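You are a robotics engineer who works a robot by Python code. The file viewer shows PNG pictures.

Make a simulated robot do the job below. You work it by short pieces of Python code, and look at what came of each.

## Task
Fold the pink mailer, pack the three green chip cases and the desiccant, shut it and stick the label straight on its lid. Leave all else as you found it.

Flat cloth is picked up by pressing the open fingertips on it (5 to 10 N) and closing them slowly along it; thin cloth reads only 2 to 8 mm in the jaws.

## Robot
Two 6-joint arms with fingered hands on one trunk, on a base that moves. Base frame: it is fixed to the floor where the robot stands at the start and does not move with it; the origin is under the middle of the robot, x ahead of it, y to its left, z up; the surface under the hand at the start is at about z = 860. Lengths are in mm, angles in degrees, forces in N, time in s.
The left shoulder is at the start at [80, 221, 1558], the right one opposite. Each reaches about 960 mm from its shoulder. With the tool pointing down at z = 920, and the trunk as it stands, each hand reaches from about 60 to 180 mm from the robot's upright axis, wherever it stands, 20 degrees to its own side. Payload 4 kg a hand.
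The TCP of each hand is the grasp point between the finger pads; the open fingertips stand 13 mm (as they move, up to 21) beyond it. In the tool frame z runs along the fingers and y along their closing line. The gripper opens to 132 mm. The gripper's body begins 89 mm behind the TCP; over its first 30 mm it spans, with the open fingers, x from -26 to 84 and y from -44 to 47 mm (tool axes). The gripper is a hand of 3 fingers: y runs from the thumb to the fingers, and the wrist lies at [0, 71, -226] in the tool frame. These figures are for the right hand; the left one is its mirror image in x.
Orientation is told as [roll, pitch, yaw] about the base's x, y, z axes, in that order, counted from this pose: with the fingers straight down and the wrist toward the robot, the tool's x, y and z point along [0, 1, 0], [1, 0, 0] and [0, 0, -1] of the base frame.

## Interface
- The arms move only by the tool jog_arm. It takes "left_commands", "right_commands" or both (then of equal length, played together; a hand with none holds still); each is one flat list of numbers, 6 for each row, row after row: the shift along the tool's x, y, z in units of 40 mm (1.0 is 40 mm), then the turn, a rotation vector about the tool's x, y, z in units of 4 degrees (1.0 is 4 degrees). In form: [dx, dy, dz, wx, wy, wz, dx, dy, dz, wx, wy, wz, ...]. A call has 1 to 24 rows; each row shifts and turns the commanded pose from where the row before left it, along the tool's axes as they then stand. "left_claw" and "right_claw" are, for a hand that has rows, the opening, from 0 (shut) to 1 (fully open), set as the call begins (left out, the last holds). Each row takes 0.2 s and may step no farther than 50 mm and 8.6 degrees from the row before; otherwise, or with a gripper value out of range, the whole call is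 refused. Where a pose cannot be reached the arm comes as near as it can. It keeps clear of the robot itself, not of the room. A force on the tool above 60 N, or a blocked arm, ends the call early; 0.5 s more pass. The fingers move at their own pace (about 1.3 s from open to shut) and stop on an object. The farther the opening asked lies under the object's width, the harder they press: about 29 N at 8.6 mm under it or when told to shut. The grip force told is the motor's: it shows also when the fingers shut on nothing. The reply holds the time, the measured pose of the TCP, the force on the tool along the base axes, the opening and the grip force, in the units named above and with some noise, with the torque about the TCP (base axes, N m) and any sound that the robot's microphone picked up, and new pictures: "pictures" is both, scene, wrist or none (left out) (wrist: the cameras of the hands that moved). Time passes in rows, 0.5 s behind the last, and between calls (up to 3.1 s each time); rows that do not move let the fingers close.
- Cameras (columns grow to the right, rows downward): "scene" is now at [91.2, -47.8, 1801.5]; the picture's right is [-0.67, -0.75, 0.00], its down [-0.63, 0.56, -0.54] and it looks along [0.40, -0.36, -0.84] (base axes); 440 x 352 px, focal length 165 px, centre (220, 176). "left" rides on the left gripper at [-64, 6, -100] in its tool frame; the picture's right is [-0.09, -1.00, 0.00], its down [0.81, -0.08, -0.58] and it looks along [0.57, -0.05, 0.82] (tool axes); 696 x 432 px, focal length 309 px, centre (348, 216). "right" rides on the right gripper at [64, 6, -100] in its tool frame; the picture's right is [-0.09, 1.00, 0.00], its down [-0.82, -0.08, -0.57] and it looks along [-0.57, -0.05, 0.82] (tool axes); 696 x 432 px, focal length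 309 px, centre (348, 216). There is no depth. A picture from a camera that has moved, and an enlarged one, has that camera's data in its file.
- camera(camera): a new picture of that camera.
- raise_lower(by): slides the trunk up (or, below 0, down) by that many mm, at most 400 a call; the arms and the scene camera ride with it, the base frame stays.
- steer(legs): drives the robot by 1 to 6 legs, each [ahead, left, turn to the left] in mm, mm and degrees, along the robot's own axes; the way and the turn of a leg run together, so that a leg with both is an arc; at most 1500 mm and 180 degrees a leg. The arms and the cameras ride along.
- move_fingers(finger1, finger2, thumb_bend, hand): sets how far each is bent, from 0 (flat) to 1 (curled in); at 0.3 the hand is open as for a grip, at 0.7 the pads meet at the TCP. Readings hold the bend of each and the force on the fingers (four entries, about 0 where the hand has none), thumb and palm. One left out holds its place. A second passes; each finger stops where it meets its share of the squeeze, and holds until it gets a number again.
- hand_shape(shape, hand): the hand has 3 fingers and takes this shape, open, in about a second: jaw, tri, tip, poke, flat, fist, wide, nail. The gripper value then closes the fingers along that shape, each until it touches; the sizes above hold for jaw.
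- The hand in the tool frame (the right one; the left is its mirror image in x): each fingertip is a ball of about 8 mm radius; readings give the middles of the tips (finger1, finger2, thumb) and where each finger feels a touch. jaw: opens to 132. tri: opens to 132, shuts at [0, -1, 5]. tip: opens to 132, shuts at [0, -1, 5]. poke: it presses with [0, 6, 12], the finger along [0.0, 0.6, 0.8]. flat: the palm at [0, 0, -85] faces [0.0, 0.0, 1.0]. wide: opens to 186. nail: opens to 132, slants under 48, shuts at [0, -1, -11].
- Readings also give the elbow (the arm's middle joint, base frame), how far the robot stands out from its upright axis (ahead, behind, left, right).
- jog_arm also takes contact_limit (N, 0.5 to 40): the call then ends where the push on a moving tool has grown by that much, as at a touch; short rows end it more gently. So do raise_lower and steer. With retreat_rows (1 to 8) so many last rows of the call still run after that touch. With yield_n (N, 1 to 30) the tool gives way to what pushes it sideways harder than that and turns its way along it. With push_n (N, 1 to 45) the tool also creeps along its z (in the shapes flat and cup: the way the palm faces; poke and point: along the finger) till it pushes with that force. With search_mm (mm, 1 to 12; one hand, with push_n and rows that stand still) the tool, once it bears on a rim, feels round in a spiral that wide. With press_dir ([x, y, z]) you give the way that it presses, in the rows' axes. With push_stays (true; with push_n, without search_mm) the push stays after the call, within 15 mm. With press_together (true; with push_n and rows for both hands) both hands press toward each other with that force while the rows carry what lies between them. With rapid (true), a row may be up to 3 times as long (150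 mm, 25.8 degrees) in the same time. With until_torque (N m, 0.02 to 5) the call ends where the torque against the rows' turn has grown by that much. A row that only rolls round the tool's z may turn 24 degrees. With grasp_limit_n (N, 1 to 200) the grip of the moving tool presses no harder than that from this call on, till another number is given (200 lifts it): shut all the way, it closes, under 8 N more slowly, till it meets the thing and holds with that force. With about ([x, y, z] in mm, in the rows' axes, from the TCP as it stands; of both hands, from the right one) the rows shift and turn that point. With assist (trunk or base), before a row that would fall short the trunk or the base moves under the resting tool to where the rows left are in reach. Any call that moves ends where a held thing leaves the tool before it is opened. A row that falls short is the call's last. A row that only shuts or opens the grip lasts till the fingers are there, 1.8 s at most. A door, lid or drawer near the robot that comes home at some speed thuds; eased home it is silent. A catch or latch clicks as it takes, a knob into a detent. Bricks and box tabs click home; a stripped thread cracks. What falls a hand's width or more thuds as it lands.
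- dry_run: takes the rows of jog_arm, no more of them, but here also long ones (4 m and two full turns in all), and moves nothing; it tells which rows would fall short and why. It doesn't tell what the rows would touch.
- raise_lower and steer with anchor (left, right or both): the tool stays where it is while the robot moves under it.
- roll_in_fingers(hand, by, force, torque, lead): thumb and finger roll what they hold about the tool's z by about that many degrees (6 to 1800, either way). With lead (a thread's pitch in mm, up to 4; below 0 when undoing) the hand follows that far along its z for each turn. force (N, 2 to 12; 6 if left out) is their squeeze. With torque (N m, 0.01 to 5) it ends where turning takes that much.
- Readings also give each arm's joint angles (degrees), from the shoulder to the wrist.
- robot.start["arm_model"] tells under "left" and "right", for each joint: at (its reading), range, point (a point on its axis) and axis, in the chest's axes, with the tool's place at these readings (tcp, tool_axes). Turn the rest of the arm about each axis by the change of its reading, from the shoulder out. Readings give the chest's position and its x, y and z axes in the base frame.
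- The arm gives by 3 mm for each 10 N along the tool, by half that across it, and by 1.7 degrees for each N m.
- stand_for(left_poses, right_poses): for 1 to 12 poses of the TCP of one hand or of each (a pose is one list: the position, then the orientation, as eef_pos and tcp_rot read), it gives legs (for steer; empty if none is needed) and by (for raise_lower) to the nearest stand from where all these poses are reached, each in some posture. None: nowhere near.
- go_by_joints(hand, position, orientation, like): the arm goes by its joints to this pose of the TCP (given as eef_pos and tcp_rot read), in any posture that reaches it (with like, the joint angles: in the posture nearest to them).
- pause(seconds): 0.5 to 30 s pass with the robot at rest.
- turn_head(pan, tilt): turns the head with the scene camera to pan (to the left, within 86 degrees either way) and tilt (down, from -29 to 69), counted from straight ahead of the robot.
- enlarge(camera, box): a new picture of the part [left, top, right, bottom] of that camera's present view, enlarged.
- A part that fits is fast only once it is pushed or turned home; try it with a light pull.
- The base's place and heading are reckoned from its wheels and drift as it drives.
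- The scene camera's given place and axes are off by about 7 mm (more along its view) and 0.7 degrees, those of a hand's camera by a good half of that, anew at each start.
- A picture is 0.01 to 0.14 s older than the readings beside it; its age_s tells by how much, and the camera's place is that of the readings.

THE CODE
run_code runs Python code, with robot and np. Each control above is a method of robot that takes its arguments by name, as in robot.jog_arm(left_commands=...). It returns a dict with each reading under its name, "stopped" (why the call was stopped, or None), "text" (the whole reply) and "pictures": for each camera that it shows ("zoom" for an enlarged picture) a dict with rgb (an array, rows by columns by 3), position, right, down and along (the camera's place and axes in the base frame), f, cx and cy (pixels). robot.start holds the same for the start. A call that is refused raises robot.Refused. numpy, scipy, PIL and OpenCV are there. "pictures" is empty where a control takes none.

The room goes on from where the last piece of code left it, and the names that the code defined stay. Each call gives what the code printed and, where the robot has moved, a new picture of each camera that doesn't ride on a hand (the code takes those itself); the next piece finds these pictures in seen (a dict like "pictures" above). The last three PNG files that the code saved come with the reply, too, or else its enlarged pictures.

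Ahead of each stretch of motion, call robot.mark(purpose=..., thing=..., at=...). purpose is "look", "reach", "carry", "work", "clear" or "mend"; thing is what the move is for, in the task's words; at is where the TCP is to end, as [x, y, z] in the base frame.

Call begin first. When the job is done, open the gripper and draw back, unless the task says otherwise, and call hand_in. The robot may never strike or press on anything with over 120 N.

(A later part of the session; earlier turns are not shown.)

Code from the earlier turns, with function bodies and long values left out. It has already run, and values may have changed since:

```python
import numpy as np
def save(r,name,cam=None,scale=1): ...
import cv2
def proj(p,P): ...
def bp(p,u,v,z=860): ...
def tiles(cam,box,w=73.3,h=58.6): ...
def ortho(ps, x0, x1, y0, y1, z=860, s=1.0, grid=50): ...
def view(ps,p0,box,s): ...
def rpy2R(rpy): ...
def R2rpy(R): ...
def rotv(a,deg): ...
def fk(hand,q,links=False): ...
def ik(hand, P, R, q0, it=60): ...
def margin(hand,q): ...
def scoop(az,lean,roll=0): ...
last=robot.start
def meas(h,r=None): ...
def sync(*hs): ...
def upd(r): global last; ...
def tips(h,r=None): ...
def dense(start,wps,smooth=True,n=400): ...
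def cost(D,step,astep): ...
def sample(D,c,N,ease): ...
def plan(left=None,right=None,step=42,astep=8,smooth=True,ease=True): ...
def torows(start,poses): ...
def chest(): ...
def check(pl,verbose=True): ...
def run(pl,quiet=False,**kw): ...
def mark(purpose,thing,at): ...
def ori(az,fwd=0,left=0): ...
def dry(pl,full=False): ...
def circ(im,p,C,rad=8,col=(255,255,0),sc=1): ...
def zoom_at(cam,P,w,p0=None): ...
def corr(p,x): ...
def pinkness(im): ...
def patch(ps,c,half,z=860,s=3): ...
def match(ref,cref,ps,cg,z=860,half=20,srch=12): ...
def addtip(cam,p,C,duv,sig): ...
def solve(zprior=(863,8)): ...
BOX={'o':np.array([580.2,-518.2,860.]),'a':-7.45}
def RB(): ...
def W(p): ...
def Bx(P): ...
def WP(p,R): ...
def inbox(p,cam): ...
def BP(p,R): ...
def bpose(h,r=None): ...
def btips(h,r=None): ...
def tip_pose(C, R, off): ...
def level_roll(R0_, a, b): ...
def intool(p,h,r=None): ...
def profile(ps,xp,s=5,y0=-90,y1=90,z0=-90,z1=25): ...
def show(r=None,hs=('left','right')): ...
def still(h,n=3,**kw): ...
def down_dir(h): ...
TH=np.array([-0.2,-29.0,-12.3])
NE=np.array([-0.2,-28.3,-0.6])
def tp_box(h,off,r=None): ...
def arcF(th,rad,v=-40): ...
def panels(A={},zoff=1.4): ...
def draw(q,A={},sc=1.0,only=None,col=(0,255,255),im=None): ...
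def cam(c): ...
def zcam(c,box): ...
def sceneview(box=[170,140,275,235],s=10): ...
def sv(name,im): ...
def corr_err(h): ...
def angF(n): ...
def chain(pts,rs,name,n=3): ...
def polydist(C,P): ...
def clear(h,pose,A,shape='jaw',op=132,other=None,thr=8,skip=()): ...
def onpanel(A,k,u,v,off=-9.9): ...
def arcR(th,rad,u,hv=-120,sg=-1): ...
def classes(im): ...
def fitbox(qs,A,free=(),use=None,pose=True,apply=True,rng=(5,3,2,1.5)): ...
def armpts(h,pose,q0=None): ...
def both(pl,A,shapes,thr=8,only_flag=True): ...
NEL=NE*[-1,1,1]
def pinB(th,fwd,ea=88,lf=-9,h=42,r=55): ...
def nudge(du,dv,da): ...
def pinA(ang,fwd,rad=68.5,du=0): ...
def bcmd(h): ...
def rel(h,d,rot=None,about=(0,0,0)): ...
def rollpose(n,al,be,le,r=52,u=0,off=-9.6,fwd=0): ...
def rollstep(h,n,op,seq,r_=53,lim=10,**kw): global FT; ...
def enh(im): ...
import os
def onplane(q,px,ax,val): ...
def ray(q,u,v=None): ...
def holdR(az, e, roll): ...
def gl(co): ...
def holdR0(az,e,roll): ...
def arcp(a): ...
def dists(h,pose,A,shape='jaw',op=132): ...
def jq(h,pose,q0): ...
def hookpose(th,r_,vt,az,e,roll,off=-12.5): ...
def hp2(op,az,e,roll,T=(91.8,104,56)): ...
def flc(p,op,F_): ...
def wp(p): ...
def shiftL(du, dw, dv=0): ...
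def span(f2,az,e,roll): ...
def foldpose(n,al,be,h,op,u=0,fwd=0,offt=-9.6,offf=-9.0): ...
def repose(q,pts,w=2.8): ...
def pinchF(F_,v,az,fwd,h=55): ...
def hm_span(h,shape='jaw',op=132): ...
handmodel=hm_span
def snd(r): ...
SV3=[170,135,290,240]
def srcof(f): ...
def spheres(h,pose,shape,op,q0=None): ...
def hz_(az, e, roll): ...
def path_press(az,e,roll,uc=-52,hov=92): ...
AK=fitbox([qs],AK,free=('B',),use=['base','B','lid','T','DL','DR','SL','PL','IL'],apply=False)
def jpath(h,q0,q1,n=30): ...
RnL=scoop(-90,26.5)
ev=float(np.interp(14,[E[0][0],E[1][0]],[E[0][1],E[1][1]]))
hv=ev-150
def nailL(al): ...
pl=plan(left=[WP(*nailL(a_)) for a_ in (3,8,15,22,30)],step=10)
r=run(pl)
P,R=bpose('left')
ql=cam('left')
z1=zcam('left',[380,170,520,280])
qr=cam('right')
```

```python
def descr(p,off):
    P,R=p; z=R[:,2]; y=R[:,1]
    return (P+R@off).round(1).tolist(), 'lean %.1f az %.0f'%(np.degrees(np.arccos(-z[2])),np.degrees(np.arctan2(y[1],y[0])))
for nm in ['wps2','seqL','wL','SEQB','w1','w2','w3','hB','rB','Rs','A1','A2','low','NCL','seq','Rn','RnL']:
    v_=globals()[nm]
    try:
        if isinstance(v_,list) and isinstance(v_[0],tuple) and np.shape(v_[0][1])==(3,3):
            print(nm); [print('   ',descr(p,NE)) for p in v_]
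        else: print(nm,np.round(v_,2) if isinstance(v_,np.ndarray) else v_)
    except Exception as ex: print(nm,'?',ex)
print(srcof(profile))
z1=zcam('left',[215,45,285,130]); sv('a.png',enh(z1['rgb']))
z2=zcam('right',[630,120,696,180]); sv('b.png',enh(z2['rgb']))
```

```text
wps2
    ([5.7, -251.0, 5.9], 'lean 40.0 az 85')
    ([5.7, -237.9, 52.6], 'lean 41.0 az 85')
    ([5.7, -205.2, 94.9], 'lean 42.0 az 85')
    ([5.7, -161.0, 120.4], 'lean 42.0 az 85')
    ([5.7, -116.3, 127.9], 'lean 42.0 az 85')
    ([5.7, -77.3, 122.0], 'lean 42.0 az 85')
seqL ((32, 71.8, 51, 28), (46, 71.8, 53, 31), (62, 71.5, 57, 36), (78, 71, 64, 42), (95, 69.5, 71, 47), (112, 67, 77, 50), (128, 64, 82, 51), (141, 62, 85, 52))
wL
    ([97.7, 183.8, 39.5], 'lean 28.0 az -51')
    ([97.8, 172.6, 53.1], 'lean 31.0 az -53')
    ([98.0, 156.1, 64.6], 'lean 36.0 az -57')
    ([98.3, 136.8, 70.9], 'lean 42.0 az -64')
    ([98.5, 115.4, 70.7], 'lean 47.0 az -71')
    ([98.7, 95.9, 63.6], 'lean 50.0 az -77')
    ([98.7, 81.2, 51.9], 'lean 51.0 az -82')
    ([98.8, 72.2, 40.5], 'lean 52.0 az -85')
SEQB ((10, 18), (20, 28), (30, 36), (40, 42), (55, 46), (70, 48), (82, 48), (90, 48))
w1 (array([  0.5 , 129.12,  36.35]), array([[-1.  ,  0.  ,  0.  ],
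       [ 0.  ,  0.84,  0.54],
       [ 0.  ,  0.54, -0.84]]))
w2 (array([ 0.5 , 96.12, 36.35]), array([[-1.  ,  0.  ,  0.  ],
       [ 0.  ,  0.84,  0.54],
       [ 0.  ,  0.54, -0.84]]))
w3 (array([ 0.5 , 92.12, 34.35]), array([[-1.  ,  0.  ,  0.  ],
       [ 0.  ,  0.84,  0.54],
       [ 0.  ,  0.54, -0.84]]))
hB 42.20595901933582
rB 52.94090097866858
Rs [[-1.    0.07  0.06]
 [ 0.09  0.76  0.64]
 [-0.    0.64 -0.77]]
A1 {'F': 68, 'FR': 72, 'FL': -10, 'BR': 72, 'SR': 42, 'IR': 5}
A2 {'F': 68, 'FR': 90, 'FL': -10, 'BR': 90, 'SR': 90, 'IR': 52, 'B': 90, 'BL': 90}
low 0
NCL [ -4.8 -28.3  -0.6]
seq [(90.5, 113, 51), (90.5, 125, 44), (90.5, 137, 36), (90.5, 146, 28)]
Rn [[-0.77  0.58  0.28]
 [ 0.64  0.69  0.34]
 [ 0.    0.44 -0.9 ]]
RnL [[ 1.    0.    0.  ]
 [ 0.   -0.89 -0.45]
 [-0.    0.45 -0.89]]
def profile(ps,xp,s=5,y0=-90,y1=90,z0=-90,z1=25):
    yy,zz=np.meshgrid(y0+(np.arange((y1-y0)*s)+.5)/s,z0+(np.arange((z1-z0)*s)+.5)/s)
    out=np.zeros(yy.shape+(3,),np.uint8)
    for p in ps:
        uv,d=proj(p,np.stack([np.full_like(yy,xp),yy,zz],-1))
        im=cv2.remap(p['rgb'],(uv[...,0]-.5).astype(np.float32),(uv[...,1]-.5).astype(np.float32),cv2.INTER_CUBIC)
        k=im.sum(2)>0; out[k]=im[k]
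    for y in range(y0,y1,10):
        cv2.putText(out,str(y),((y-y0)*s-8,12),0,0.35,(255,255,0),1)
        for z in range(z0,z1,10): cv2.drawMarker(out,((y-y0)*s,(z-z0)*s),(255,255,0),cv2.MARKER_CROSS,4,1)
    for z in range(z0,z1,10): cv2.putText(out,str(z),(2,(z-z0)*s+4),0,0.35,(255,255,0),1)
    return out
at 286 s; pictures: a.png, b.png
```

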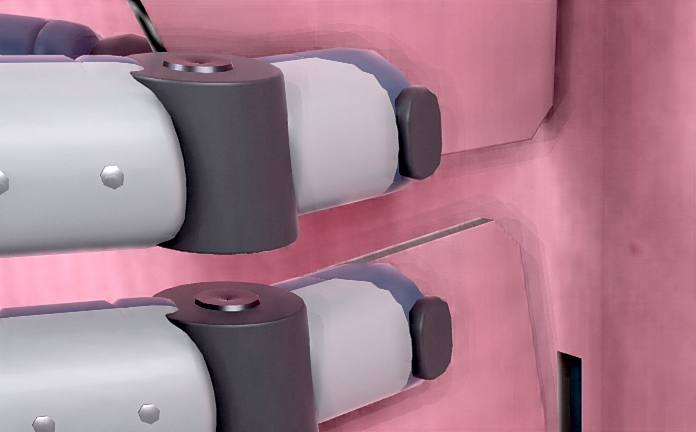

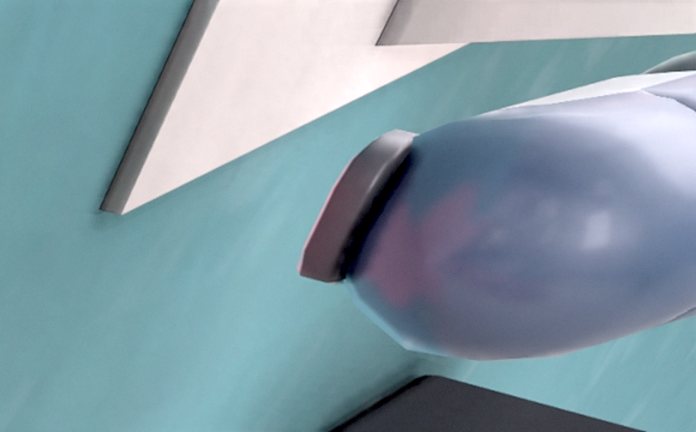

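```python
for nm in ['plA','pl1','pl2','pl12','p1','p2','p3']:
    v_=globals()[nm]
    if isinstance(v_,dict):
        for h in v_:
            print(nm,h,len(v_[h]))
            if nm=='plA':
                for p in v_[h]: print('   ',descr(p,NE))
for nm in ['wps2']:
    for p in globals()[nm]: print(descr(p,TH),descr(p,np.array([0,28,-11.])),descr(p,np.array([0,39,5.])),p[0].round(1))
print(sorted(os.listdir('pics'))[:10])
```

```text
plA right 12
    ([664.5, -608.5, 911.6], 'lean 28.1 az 63')
    ([650.6, -629.6, 923.5], 'lean 30.4 az 66')
    ([630.8, -650.0, 927.2], 'lean 31.9 az 69')
    ([611.2, -670.9, 928.7], 'lean 33.5 az 71')
    ([596.4, -695.6, 926.9], 'lean 34.9 az 73')
    ([584.5, -721.5, 920.5], 'lean 36.1 az 74')
    ([574.5, -747.2, 910.6], 'lean 37.3 az 76')
    ([565.9, -771.7, 897.1], 'lean 38.7 az 77')
    ([559.1, -791.8, 876.8], 'lean 39.5 az 78')
    ([556.4, -800.2, 849.5], 'lean 40.0 az 79')
    ([558.3, -782.8, 838.6], 'lean 40.0 az 79')
    ([559.6, -771.1, 839.5], 'lean 40.0 az 79')
pl1 left 20
pl2 right 6
pl12 left 36
p1 left 4
p3 left 12
([5.0, -259.0, 14.4], 'lean 40.0 az 85') ([8.7, -214.7, 50.1], 'lean 40.0 az 85') ([10.3, -196.1, 44.9], 'lean 40.0 az 85') [   7.4 -229.    23.6]
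([5.0, -246.0, 60.9], 'lean 41.0 az 85') ([8.6, -202.3, 97.4], 'lean 41.0 az 85') ([10.3, -183.6, 92.5], 'lean 41.0 az 85') [   7.4 -216.2   70.7]
([5.0, -213.5, 103.1], 'lean 42.0 az 85') ([8.6, -170.4, 140.3], 'lean 42.0 az 85') ([10.2, -151.6, 135.7], 'lean 42.0 az 85') [   7.4 -183.8  113.4]
([5.0, -169.3, 128.7], 'lean 42.0 az 85') ([8.6, -126.2, 165.8], 'lean 42.0 az 85') ([10.2, -107.4, 161.3], 'lean 42.0 az 85') [   7.4 -139.6  138.9]
([5.0, -124.6, 136.1], 'lean 42.0 az 85') ([8.6, -81.6, 173.3], 'lean 42.0 az 85') ([10.2, -62.8, 168.7], 'lean 42.0 az 85') [  7.4 -95.  146.4]
([5.0, -85.6, 130.2], 'lean 42.0 az 85') ([8.6, -42.5, 167.4], 'lean 42.0 az 85') ([10.2, -23.7, 162.8], 'lean 42.0 az 85') [  7.4 -55.9 140.4]
['000_left.json', '000_left.png', '000_right.json', '000_right.png', '000_scene.json', '000_scene.png', '001_scene.json', '001_scene.png', '002_zoom.json', '002_zoom.png']
at 286 s; pictures: none, as the robot has not moved
```

```python
ev=273.0; NC=np.array([4.8,-28.3,-0.6]); Rn2=scoop(-130,26.5); un=6
sync('left')
pl=plan(left=[WP(*tip_pose([un,ev+2,30],scoop(-115,28),NC)),WP(*tip_pose([un,ev+6,4],Rn2,NC))],step=25); check(pl)
mark('mend','edge of the left inner wall of the pink mailer',pl['left'][-1][0])
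r=run(pl,quiet=True)
r=run({'left':[WP(*tip_pose([un,ev+d_,z_],Rn2,NC)) for d_,z_ in ((5.5,1.5),(5,-0.3),(4,-1),(1.5,-1),(-1,-1),(-3,-1),(-4.2,-1),(-4.2,-1))]}); P,R=bpose('left'); print('nail',P+R@NC); show(r,('right',))
z1=zcam('left',[340,130,500,260]); sv('a.png',z1['rgb']); ql=cam('left'); sv('b.png',draw(ql,dict(AK,SL=0,IL=0),1.6,only=['IL','SL','PL']))
```

```text
left 7 margins [22, 25, 28, 31, 35, 38, 40] end q [   7.27    2.45    0.     80.85  -10.65  -74.92 -128.17]
t 289.9 ["left joints allow a turn about the tool's z of: [30.0, -80.0]"]
left box [-16.47 253.35  11.6 ] err [-2.34  1.07  0.51] aerr 0.2 F [-2.09  3.51  1.1 ] w 40.3 ff [0.1, 0.0, 0.1, 0.0, 4.4, 0.0] touch [None, None, [1.6, -29.3, -3.6]]
   tips [[-38.8, 245.8, 33.7], [-20.0, 230.8, 34.7], [3.6, 277.9, 8.6]]
nail [  3.7  269.83  -0.48]
t 289.9 ["left joints allow a turn about the tool's z of: [30.0, -80.0]"]
right box [ 2.6  93.47 33.  ] err [ 2.1   1.35 -1.35] aerr 0.3 F [-3.09  1.81 15.9 ] w 44.7 ff [0.3, 0.1, 0.0, 0.0, 16.0, 0.1] touch [None, None, [0.9, -34.6, 13.5]]
   tips [[-8.6, 121.2, 45.1], [14.0, 121.4, 45.0], [2.3, 69.9, 12.7]]
at 290 s; pictures: scene, a.png, b.png
```

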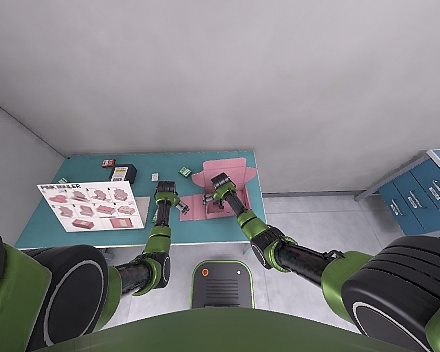

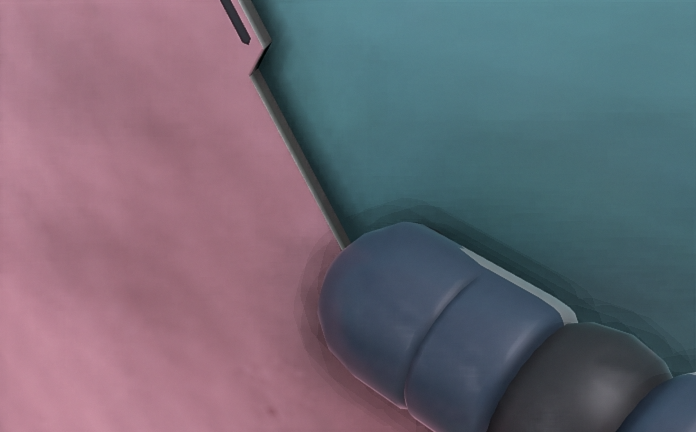

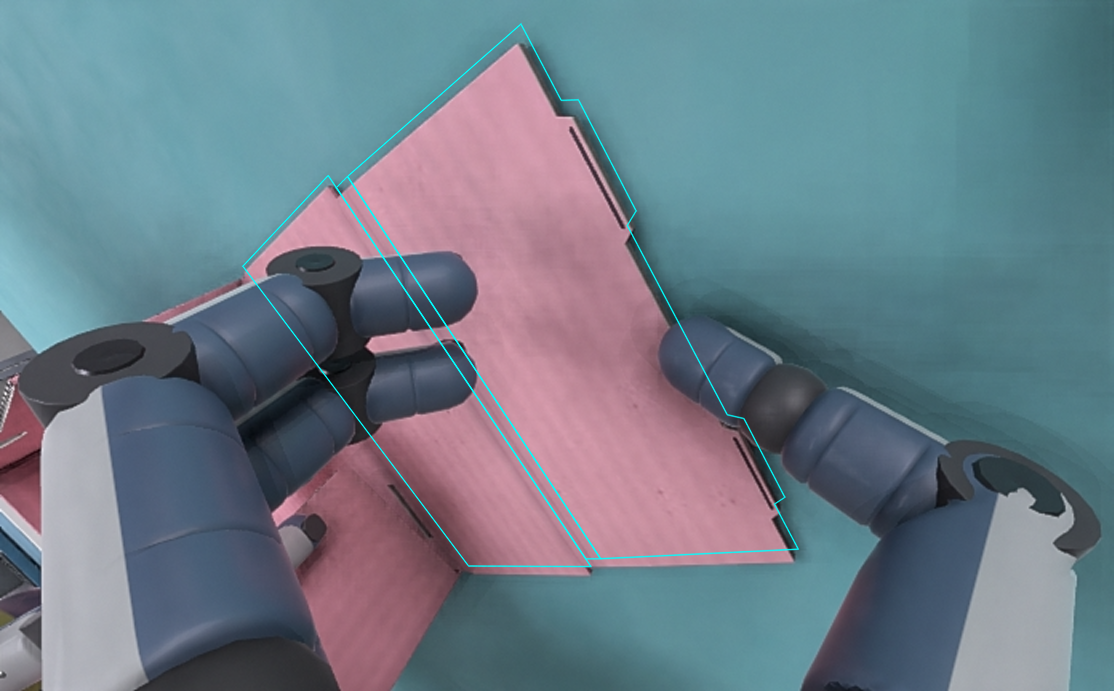

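```python
hv=ev-150
def nailL(al):
    rad=np.interp(al,[0,30,60,80],[145.0,144.2,143.2,142.8]); t=np.radians(al)
    return tip_pose([un,hv+rad*np.cos(t),-1+np.interp(al,[0,20],[0,1.5])+rad*np.sin(t)],rotv([1,0,0],0.2*al)@Rn2,NC)
print((nailL(60)[1]@[0,0,1]).round(2),(Rn2@[0,0,1]).round(2))
zA=zcam('left',[340,130,500,260])
r=run({'left':[WP(*nailL(a_)) for a_ in (0,0.6,1.5,3,5,5)]}); P,R=bpose('left'); print('nail',P+R@NC)
z1=zcam('left',[340,130,500,260]); sv('a.png',np.vstack([zA['rgb'],z1['rgb']]))
```

```text
[-0.29 -0.15 -0.95] [-0.29 -0.34 -0.89]
t 291.7 ["left joints allow a turn about the tool's z of: [40.0, -70.0]"]
left box [-15.27 252.54  24.3 ] err [-1.14  1.96  0.5 ] aerr 0.3 F [0.03 6.5  0.8 ] w 40.9 ff [0.0, 0.0, 0.1, 0.0, 7.2, 0.0] touch [None, None, [4.3, -29.0, -4.6]]
   tips [[-37.7, 244.5, 46.1], [-18.8, 229.4, 46.9], [4.9, 276.0, 22.4]]
nail [  4.91 269.31  12.66]
at 292 s; pictures: scene, a.png
```

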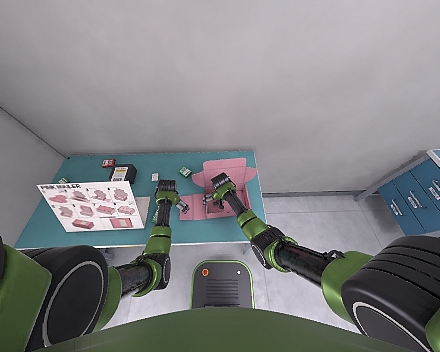

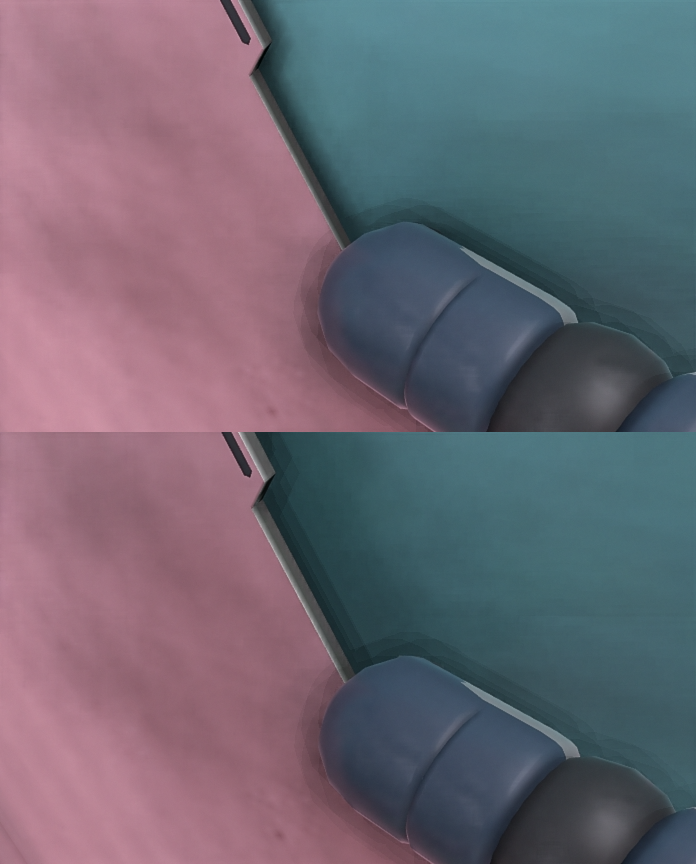

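```python
def nailL(al):
    rad=np.interp(al,[0,15,30,60,80],[145.0,145.4,145.0,144.2,143.6]); t=np.radians(al)
    return tip_pose([un,hv+rad*np.cos(t),-1+np.interp(al,[0,20],[0,1.5])+rad*np.sin(t)],rotv([1,0,0],1.0)@Rn2,NC)
for a_ in (40,55,65,72):
    p=nailL(a_); print(a_,clear('left',p,dict(AK,SL=a_-2,IL=5),'nail',40,other=(bpose('right'),'jaw',44),thr=10))
pl=plan(left=[WP(*nailL(a_)) for a_ in (12,20,30,40,50,60,70)],step=16); check(pl)
both(pl,AK,{'left':('nail',40),'right':('jaw',44)},thr=0)
```

```text
40 ['IL-thtip -4']
55 ['IL-thtip -4']
65 ['IL-thtip -4']
72 ['IL-thtip -4']
left 12 margins [36, 33, 31, 28, 26, 24, 21, 20, 18, 16, 15, 15] end q [  -8.92    4.23    0.    101.08  -13.47  -99.88 -117.03]
at 292 s; pictures: none, as the robot has not moved
```

```python
mark('work','left side of the pink mailer (fold it up)',pl['left'][-1][0])
r=run(pl); P,R=bpose('left'); print('nail',P+R@NC); show(r,('right',))
ql=cam('left'); qs=sceneview(SV3,8); A9=dict(AK,SL=68,IL=5)
sv('a.png',draw(ql,A9,1.6,only=['IL','SL','PL'])); sv('c.png',draw(qs,A9,1.0,only=['F','B','SL','IL']))
```

```text
t 294.7 ["left joints allow a turn about the tool's z of: [50.0, -20.0]"]
left box [-14.75 157.14 147.4 ] err [-0.62  1.65 -0.12] aerr 0.3 F [0.51 2.5  1.7 ] w 40.5 ff [0.0, 0.0, 0.0, 0.1, 2.2, 0.1] touch [None, None, [5.0, -27.8, -3.4]]
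   tips [[-37.2, 149.2, 169.3], [-18.3, 134.1, 170.0], [5.5, 180.6, 145.5]]
nail [  5.45 173.86 135.72]
t 294.7 ["left joints allow a turn about the tool's z of: [50.0, -20.0]"]
right box [ 2.8  92.97 32.9 ] err [ 2.3   0.85 -1.45] aerr 0.3 F [-3.09  2.31 16.4 ] w 44.0 ff [0.3, 0.1, 0.0, 0.0, 15.6, 0.1] touch [None, None, [0.6, -34.1, 14.2]]
   tips [[-8.4, 120.7, 45.0], [14.2, 120.9, 44.9], [2.5, 69.4, 12.6]]
at 295 s; pictures: scene, a.png, c.png
```

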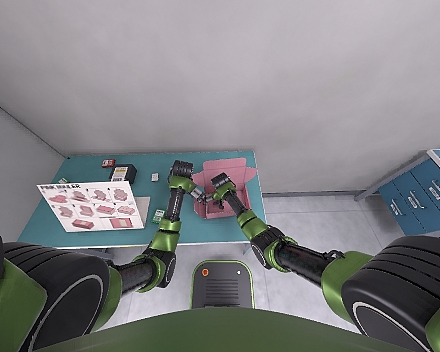

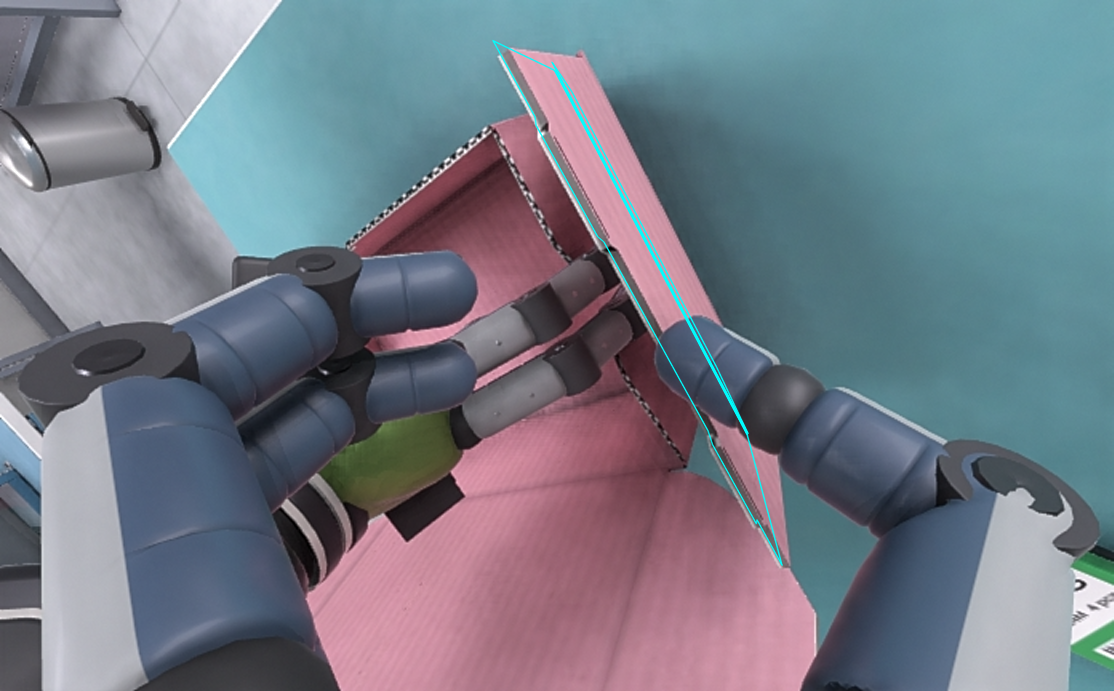

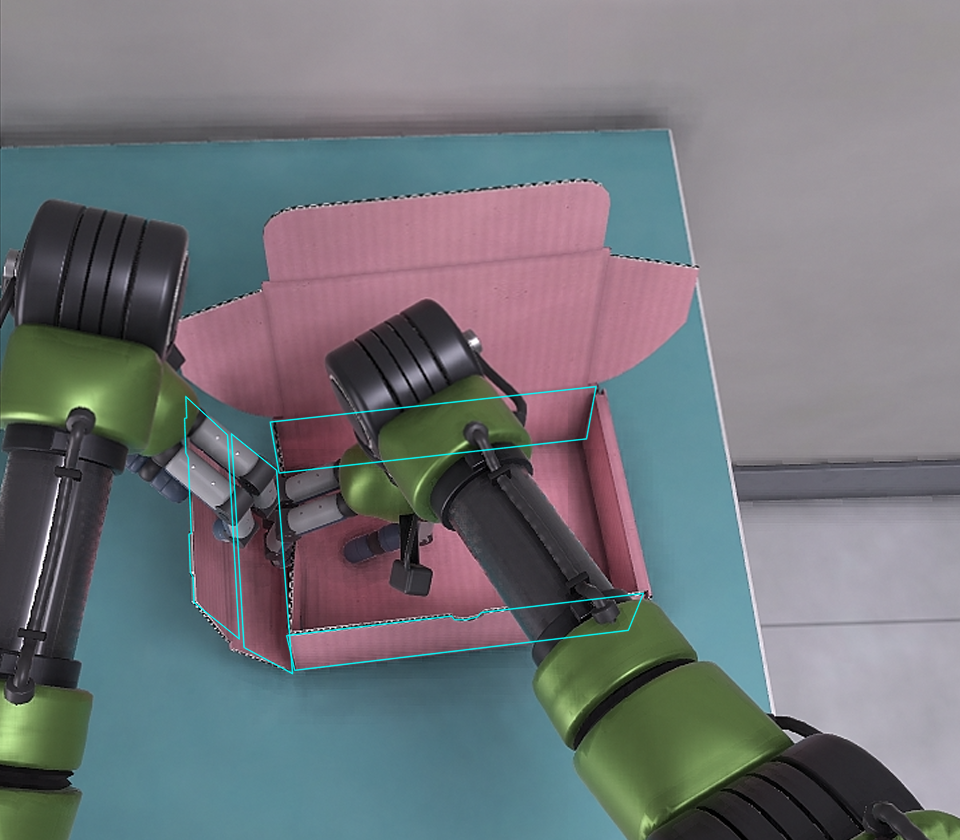

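```python
CARD=np.array([[424,-68,860],[457,354,860],[607,341,1127],[575,-81,1127]],float)
def cardclear(h,pose,shape,op):
    nL,CL,rL,_=spheres(h,pose,shape,op); d=polydist(CL,Bx(CARD))-rL; i=d.argmin(); return nL[i],round(d[i])
wps=[rel('left',[0,8,14]),(np.array([-8,205,160.]),scoop(-115,30)),(np.array([0,262,140.]),scoop(-90,36))]
pl=plan(left=[WP(*p) for p in wps]); check(pl); print([cardclear('left',p,'jaw',132) for p in wps])
mark('reach','outer face of the left inner wall of the pink mailer',pl['left'][-1][0])
r=run(pl,quiet=True)
if r['stopped']:
    pl=plan(left=[WP(*p) for p in wps[1:]]); r=run(pl,quiet=True)
r=upd(robot.hand_shape(shape='jaw',hand='left')); show(r)
qs=sceneview(SV3,8)
AK=fitbox([qs],AK,free=('B',),use=['base','B','lid','T','DL','DR'],apply=False)
ql=cam('left'); A9=dict(AK,SL=31,IL=9)
sv('a.png',draw(ql,A9,1.6,only=['IL','SL','PL','FL','BL'])); sv('c.png',draw(qs,A9,1.0,only=['F','B','SL','IL']))
```

```text
left 7 margins [13, 12, 11, 11, 11, 12, 12] end q [  13.92    0.33    0.    102.5    -4.09 -102.49  -97.72]
[('palm', 210), ('palm', 152), ('wrist', 81)]
t 297.6 []
left box [ -1.53 263.29 140.3 ] err [-1.53  1.29  0.3 ] aerr 0.3 F [0.2 0.7 0.3] w 128.8 ff [0.1, 0.0, 0.1, 0.0, 0.0, 0.1] touch None
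   tips [[-14.3, 202.6, 177.1], [9.3, 203.3, 176.8], [-1.1, 320.4, 93.8]]
right box [ 2.8  93.07 32.9 ] err [ 2.3   0.95 -1.45] aerr 0.3 F [-3.4   1.21 15.9 ] w 44.4 ff [0.3, 0.2, 0.0, 0.0, 16.1, 0.0] touch [None, None, [0.5, -33.7, 13.6]]
   tips [[-8.4, 120.8, 45.0], [14.2, 121.0, 44.9], [2.5, 69.5, 12.6]]
fit n [211] rms 0.74 pose [-0.3  -1.77 -0.18] {'B': 84.2}
at 298 s; pictures: scene, a.png, c.png
```

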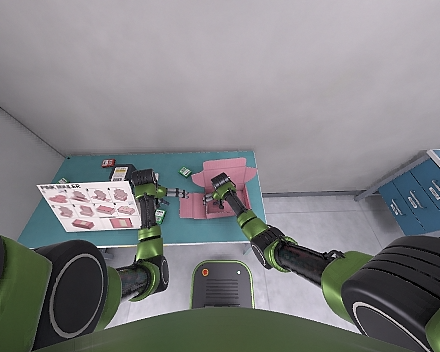

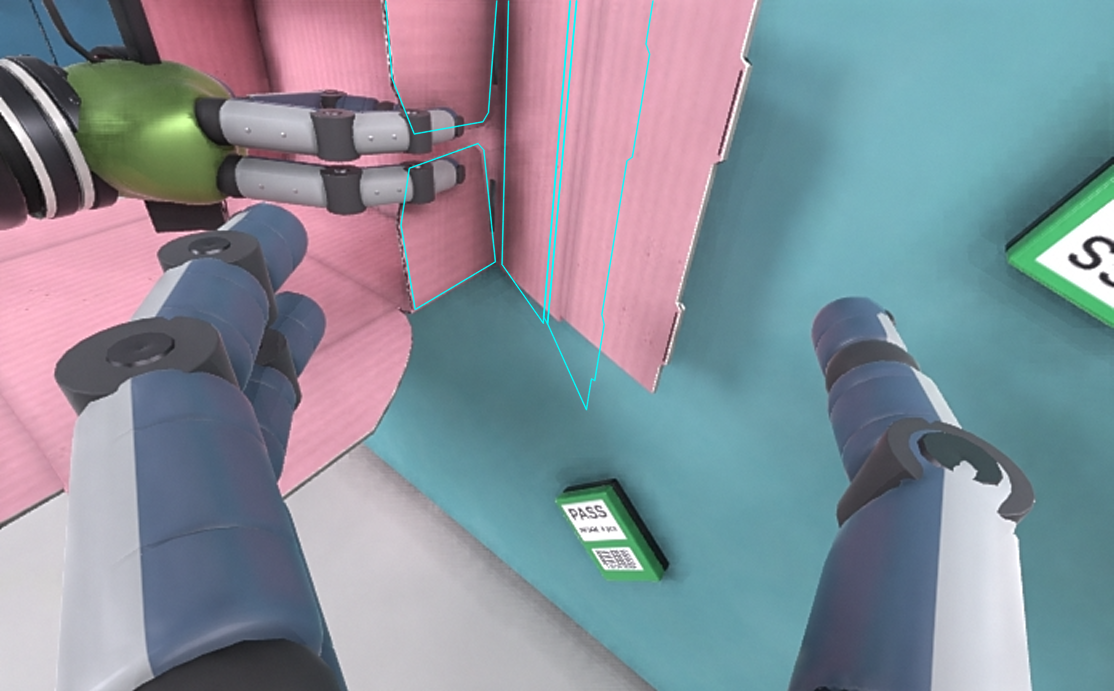

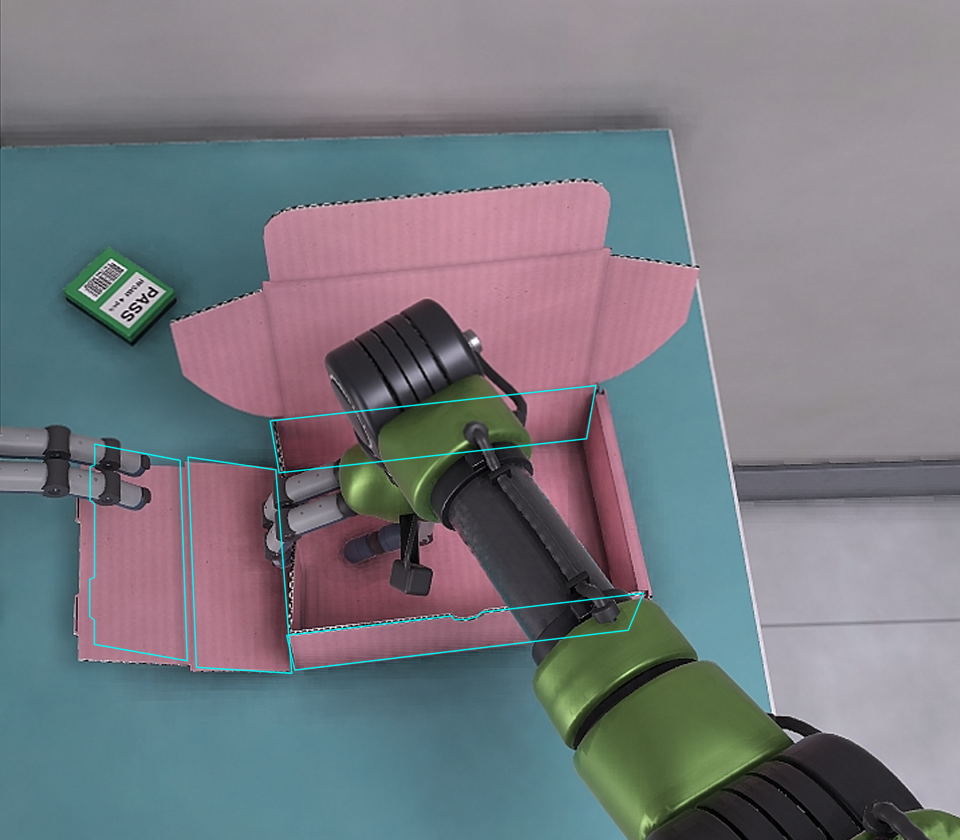

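```python
BOX['o']=W([0.5,-1.6,0]); ql=cam('left'); qs=sceneview(SV3,8)
print(onplane(ql,(653/1.6,392/1.6),0,74.5),onplane(ql,(562/1.6,322/1.6),0,81),onplane(ql,(503/1.6,264/1.6),0,81))
print(onplane(qs,(79,660),0,-73.5),onplane(qs,(190,671),0,-80.5))
A9=dict(AK,SL=22,IL=0)
sv('a.png',draw(ql,A9,1.6,only=['IL','SL','PL','FL','BL'])); sv('c.png',draw(qs,A9,1.0,only=['F','B','SL','IL']))
```

```text
[ 74.5  262.52  58.16] [ 81.   193.41  30.62] [ 81.   123.55   0.01]
[-73.5  262.8   61.38] [-80.5  192.86  32.56]
at 298 s; pictures: a.png, c.png
```

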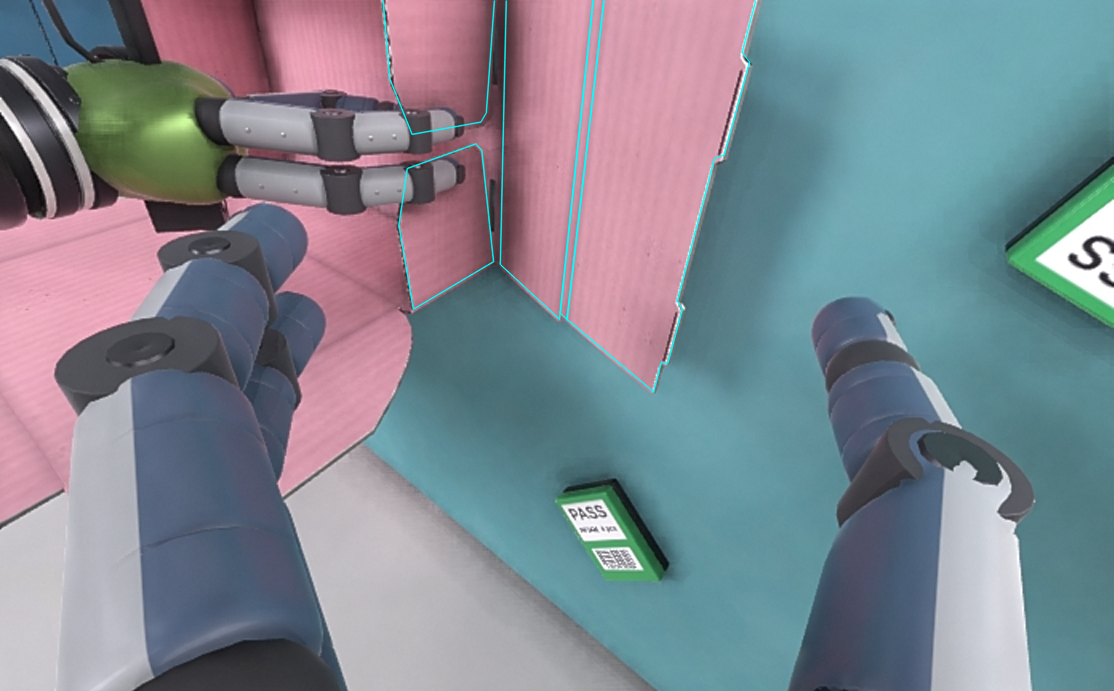

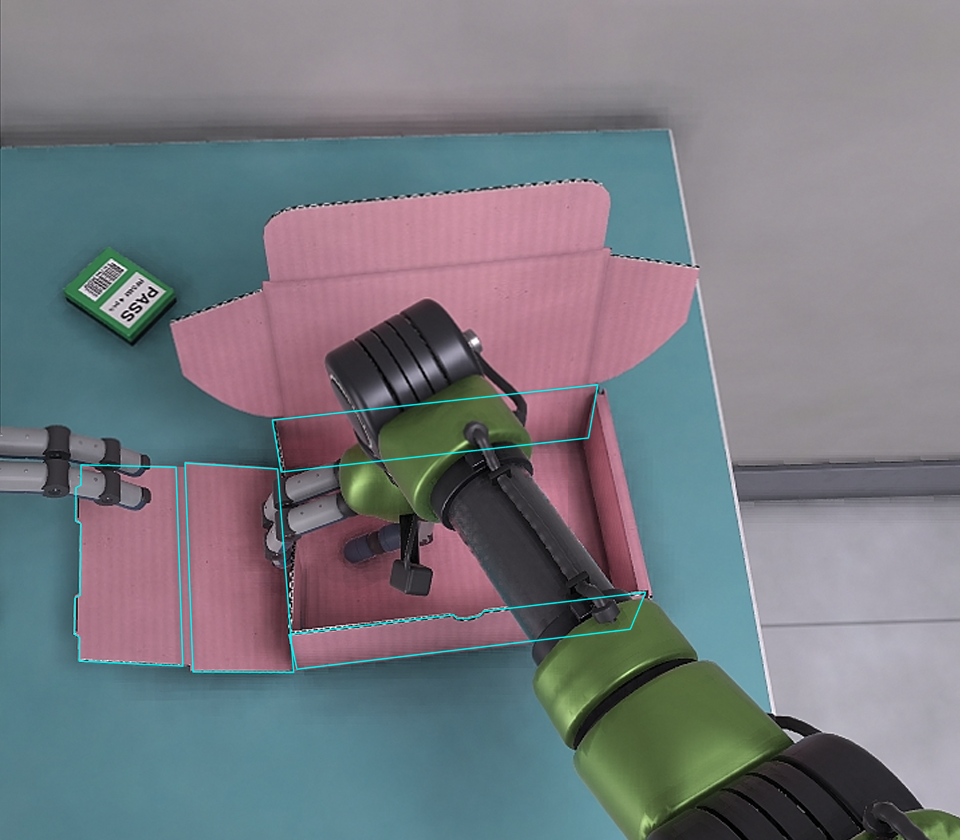

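```python
def pushpose(al,be,le,az,op,r_,u):
    A_={'SL':al,'IL':be}; R=scoop(az,le); F_=np.array([0,op/2+8,5.])
    def f(off):
        p=tip_pose(onpanel(A_,'IL',u,204+r_,off),R,F_); nm,D,_=dists('left',p,A_,'jaw',op)
        m=np.array([n.startswith('f') for n in nm]); return D['IL'][m].min()
    offs=np.arange(-45,-5,0.25); ds=np.array([f(o) for o in offs]); off=offs[np.argmax(ds<0.01)]
    return tip_pose(onpanel(A_,'IL',u,204+r_,off),R,F_),off
CASE1=np.array([[-6,348,22],[-80,370,22],[-67,423,22],[7,401,22.]])
def caseclear(h,pose,shape,op):
    nm,C,rad=handmodel(h,shape,op); C=pose[0]+C@pose[1].T; d=polydist(C,CASE1)-rad; i=d.argmin(); return nm[i],round(d[i])
SEQ=[(22,0,48,-72,28,73,35),(30,0,49,-75,30,69,30),(40,2,50,-80,33,64,22),(52,4,52,-86,37,58,12),(64,6,54,-90,40,54,4),(74,8,55,-90,40,52,0)]
PP=[]
for s_ in SEQ:
    p,off=pushpose(*s_); PP.append(p); F_=np.array([0,s_[4]/2+8,5.])
    print(s_,off,'finger',(p[0]+p[1]@F_).round(0),cardclear('left',p,'jaw',s_[4]),caseclear('left',p,'jaw',s_[4]),clear('left',p,dict(AK,SL=s_[0],IL=s_[1]),'jaw',s_[4],other=(bpose('right'),'jaw',44),thr=8))
F28=np.array([0,22,5.]); Ra=scoop(-72,48); f0=PP[0][0]+PP[0][1]@F28
AP=[tip_pose([20,268,125],scoop(-82,42),F28),tip_pose(f0+[0,14,28],Ra,F28),tip_pose(f0+[0,10,0],Ra,F28)]
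for p in AP: print((p[0]+p[1]@F28).round(0),cardclear('left',p,'jaw',28),caseclear('left',p,'jaw',28),clear('left',p,A9,'jaw',28,thr=15))
```

```text
(22, 0, 48, -72, 28, 73, 35) -17.25 finger [ 35. 272.  43.] ('arm', 7) ('th', 5) ['IL-f1 -0', 'table-thtip 2']
(30, 0, 49, -75, 30, 69, 30) -17.5 finger [ 30. 262.  61.] ('arm', 14) ('th', 13) ['IL-f1 -0']
(40, 2, 50, -80, 33, 64, 22) -15.75 finger [ 22. 243.  84.] ('arm', 27) ('th', 36) ['IL-f1 -0']
(52, 4, 52, -86, 37, 58, 12) -12.0 finger [ 12. 215. 106.] ('arm', 44) ('th', 65) ['IL-f1 -0']
(64, 6, 54, -90, 40, 54, 4) -8.5 finger [  4. 185. 121.] ('arm', 65) ('th', 94) ['IL-f1tip -0']
(74, 8, 55, -90, 40, 52, 0) -8.5 finger [  0. 161. 129.] ('arm', 87) ('th', 117) ['IL-f1tip -0']
[ 20. 268. 125.] ('wrist', 41) ('th', 77) []
[ 35. 286.  71.] ('arm', 4) ('th', 20) ['IL-f1tip 12']
[ 35. 282.  43.] ('arm', -1) ('th', 3) ['IL-f1 8', 'table-thtip 2']
at 298 s; pictures: none, as the robot has not moved
```

```python
for az in (-72,-60,-50,-40):
  for le,op in ((48,26),(42,32)):
    for u_ in (20,45):
        p,off=pushpose(22,0,le,az,op,74,u_); p2=(p[0]+[0,8,0],p[1]); q,e=jq('left',p2,last['left_joint angles'])
        F_=np.array([0,op/2+8,5.])
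        print(az,le,op,u_,(p[0]+p[1]@F_).round(0),cardclear('left',p2,'jaw',op),caseclear('left',p2,'jaw',op),clear('left',p,A9,'jaw',op,thr=4),int(margin('left',q)))
```

```text
-72 48 26 20 [ 20. 272.  45.] ('arm', 10) ('th', -8) ['IL-f1 -0'] 33
-72 48 26 45 [ 45. 274.  40.] ('arm', -6) ('th', 13) ['IL-f1 -0', 'table-thtip 1'] 35
-72 42 32 20 [ 20. 273.  43.] ('arm', 22) ('th', -6) ['IL-f1 -0', 'table-thtip 3'] 32
-72 42 32 45 [ 45. 275.  38.] ('arm', 9) ('th', 11) ['IL-f1 -0', 'table-thtip -2'] 33
-60 48 26 20 [ 20. 274.  40.] ('wrist', 31) ('th', -8) ['IL-f1 -0', 'table-thtip 1'] 35
-60 48 26 45 [ 45. 277.  35.] ('arm', 14) ('th', -1) ['IL-f1 -0', 'table-thtip -4'] 36
-60 42 32 20 [ 20. 275.  39.] ('wrist', 41) ('th', -8) ['IL-f1 -0', 'table-thtip -1'] 32
-60 42 32 45 [ 45. 277.  33.] ('arm', 25) ('th', -3) ['IL-f1 -0', 'table-thtip -7'] 34
-50 48 26 20 [ 20. 276.  36.] ('wrist', 49) ('th', 1) ['IL-f1 -0', 'table-thtip -3'] 37
-50 48 26 45 [ 45. 278.  32.] ('arm', 34) ('th', -5) ['IL-f1 -0', 'table-thtip -7'] 38
-50 42 32 20 [ 20. 277.  34.] ('wrist', 55) ('th', -3) ['IL-f1 -0', 'table-thtip -6'] 33
-50 42 32 45 [ 45. 278.  31.] ('arm', 42) ('th', -6) ['IL-f1 -0', 'table-thtip -9'] 34
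-40 48 26 20 [ 20. 278.  32.] ('wrist', 67) ('th', 8) ['IL-f1 -0', 'table-thtip -7'] 39
-40 48 26 45 [ 45. 279.  29.] ('arm', 55) ('th', -1) ['IL-f1 -0', 'table-thtip -11'] 40
-40 42 32 20 [ 20. 278.  31.] ('clamp', 71) ('th', 9) ['IL-f1 -0', 'table-thtip -9'] 34
-40 42 32 45 [ 45. 280.  26.] ('arm', 59) ('th', 0) ['IL-f1 -0', 'table-thtip -14'] 35
at 298 s; pictures: none, as the robot has not moved
```

```python
SEQ=[(22,0,37,-84,38,77,30),(30,0,40,-85,38,74,26),(40,2,45,-87,38,68,18),(52,4,50,-90,38,60,10),(64,6,54,-90,38,54,4),(73,8,55,-90,38,52,0)]
PP=[]
for s_ in SEQ:
    p,off=pushpose(*s_); PP.append(p); F_=np.array([0,s_[4]/2+8,5.])
    print(s_,off,'finger',(p[0]+p[1]@F_).round(0),cardclear('left',p,'jaw',s_[4]),caseclear('left',p,'jaw',s_[4]),clear('left',p,dict(AK,SL=s_[0],IL=s_[1]),'jaw',s_[4],other=(bpose('right'),'jaw',44),thr=8))
F38=np.array([0,27,5.]); Ra=PP[0][1]; f0=PP[0][0]+Ra@F38
AP=[tip_pose([15,250,140],scoop(-88,36),F38),tip_pose(f0+[0,9,35],Ra,F38),tip_pose(f0+[0,8,1],Ra,F38)]
for p in AP: print((p[0]+p[1]@F38).round(0),cardclear('left',p,'jaw',38),caseclear('left',p,'jaw',38),clear('left',p,A9,'jaw',38,thr=15))
```

```text
(22, 0, 37, -84, 38, 77, 30) -9.5 finger [ 30. 273.  51.] ('arm', 28) ('th', 20) ['IL-f2 -0']
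(30, 0, 40, -85, 38, 74, 26) -11.5 finger [ 26. 263.  68.] ('arm', 30) ('th', 29) ['IL-f2 -0']
(40, 2, 45, -87, 38, 68, 18) -12.5 finger [ 18. 244.  89.] ('arm', 34) ('th', 43) ['IL-f2 -0']
(52, 4, 50, -90, 38, 60, 10) -11.0 finger [ 10. 216. 108.] ('arm', 46) ('th', 67) ['IL-f2 -0']
(64, 6, 54, -90, 38, 54, 4) -8.5 finger [  4. 185. 121.] ('arm', 66) ('th', 95) ['IL-f1tip -0']
(73, 8, 55, -90, 38, 52, 0) -8.5 finger [  0. 163. 128.] ('arm', 85) ('th', 116) ['IL-f1tip -0']
[ 15. 250. 140.] ('wrist', 67) ('th', 94) []
[ 30. 282.  86.] ('wrist', 26) ('th', 41) []
[ 30. 281.  52.] ('arm', 21) ('th', 19) ['IL-f2 8']
at 298 s; pictures: none, as the robot has not moved
```

```python
sync('left')
AP=[tip_pose([15,250,140],scoop(-88,36),F38),tip_pose(f0+[0,8,35],Ra,F38),tip_pose(f0+[0,6,-2],Ra,F38)]
pl=plan(left=[WP(*p) for p in AP],step=32); check(pl)
r=run(pl,left_claw=38/132)
if not r['stopped']:
    P0b=(PP[0][0]+[0,-2,-1],PP[0][1]); P1b=(PP[1][0]+[0,-1,-2],PP[1][1]); P2b=(PP[2][0]+[0,0,-1],PP[2][1])
    pl=plan(left=[WP(*p) for p in (P0b,P1b,P2b)],step=12)
    mark('work','left side of the pink mailer (fold it up)',W(PP[-1][0]))
    r=run(pl); show(r,('right',))
ql=cam('left'); A9=dict(AK,SL=40,IL=2); qs=sceneview(SV3,8)
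sv('a.png',draw(ql,A9,1.6,only=['IL','SL','PL','FL','BL'])); sv('c.png',draw(qs,A9,1.0,only=['F','B','SL','IL']))
```

```text
left 6 margins [13, 17, 20, 25, 28, 30] end q [ 19.64   5.17   0.    79.42  -3.04 -84.4  -96.25]
t 299.5 ["left joints allow a turn about the tool's z of: [60.0, -60.0]"]
left box [ 27.22 303.57  36.1 ] err [-0.21  0.01 -0.95] aerr 0.2 F [0.9 0.2 0.6] w 38.6 ff [0.1, 0.0, 0.1, 0.0, 0.1, 0.0] touch None
   tips [[17.9, 277.3, 49.1], [41.7, 280.9, 48.2], [25.4, 322.7, 18.1]]
t 301.2 ["left joints allow a turn about the tool's z of: [60.0, -40.0]"]
left box [ 17.07 265.71  72.8 ] err [ 0.26 -0.99  0.33] aerr 0.2 F [0.7 0.2 0.2] w 38.3 ff [0.0, 0.5, 0.1, 0.1, 0.0, 0.0] touch [None, [11.9, 44.8, -2.2], None]
   tips [[6.0, 242.4, 88.9], [30.7, 241.8, 88.6], [16.0, 282.1, 51.0]]
t 301.2 ["left joints allow a turn about the tool's z of: [60.0, -40.0]"]
right box [ 2.3  94.67 32.9 ] err [ 2.3   0.95 -1.45] aerr 0.4 F [-2.29  1.81 14.8 ] w 44.3 ff [0.3, 0.2, 0.0, 0.0, 15.4, 0.0] touch [None, None, [1.3, -34.3, 14.4]]
   tips [[-8.9, 122.5, 45.0], [13.7, 122.6, 44.8], [2.0, 71.1, 12.6]]
at 301 s; pictures: scene, a.png, c.png
```

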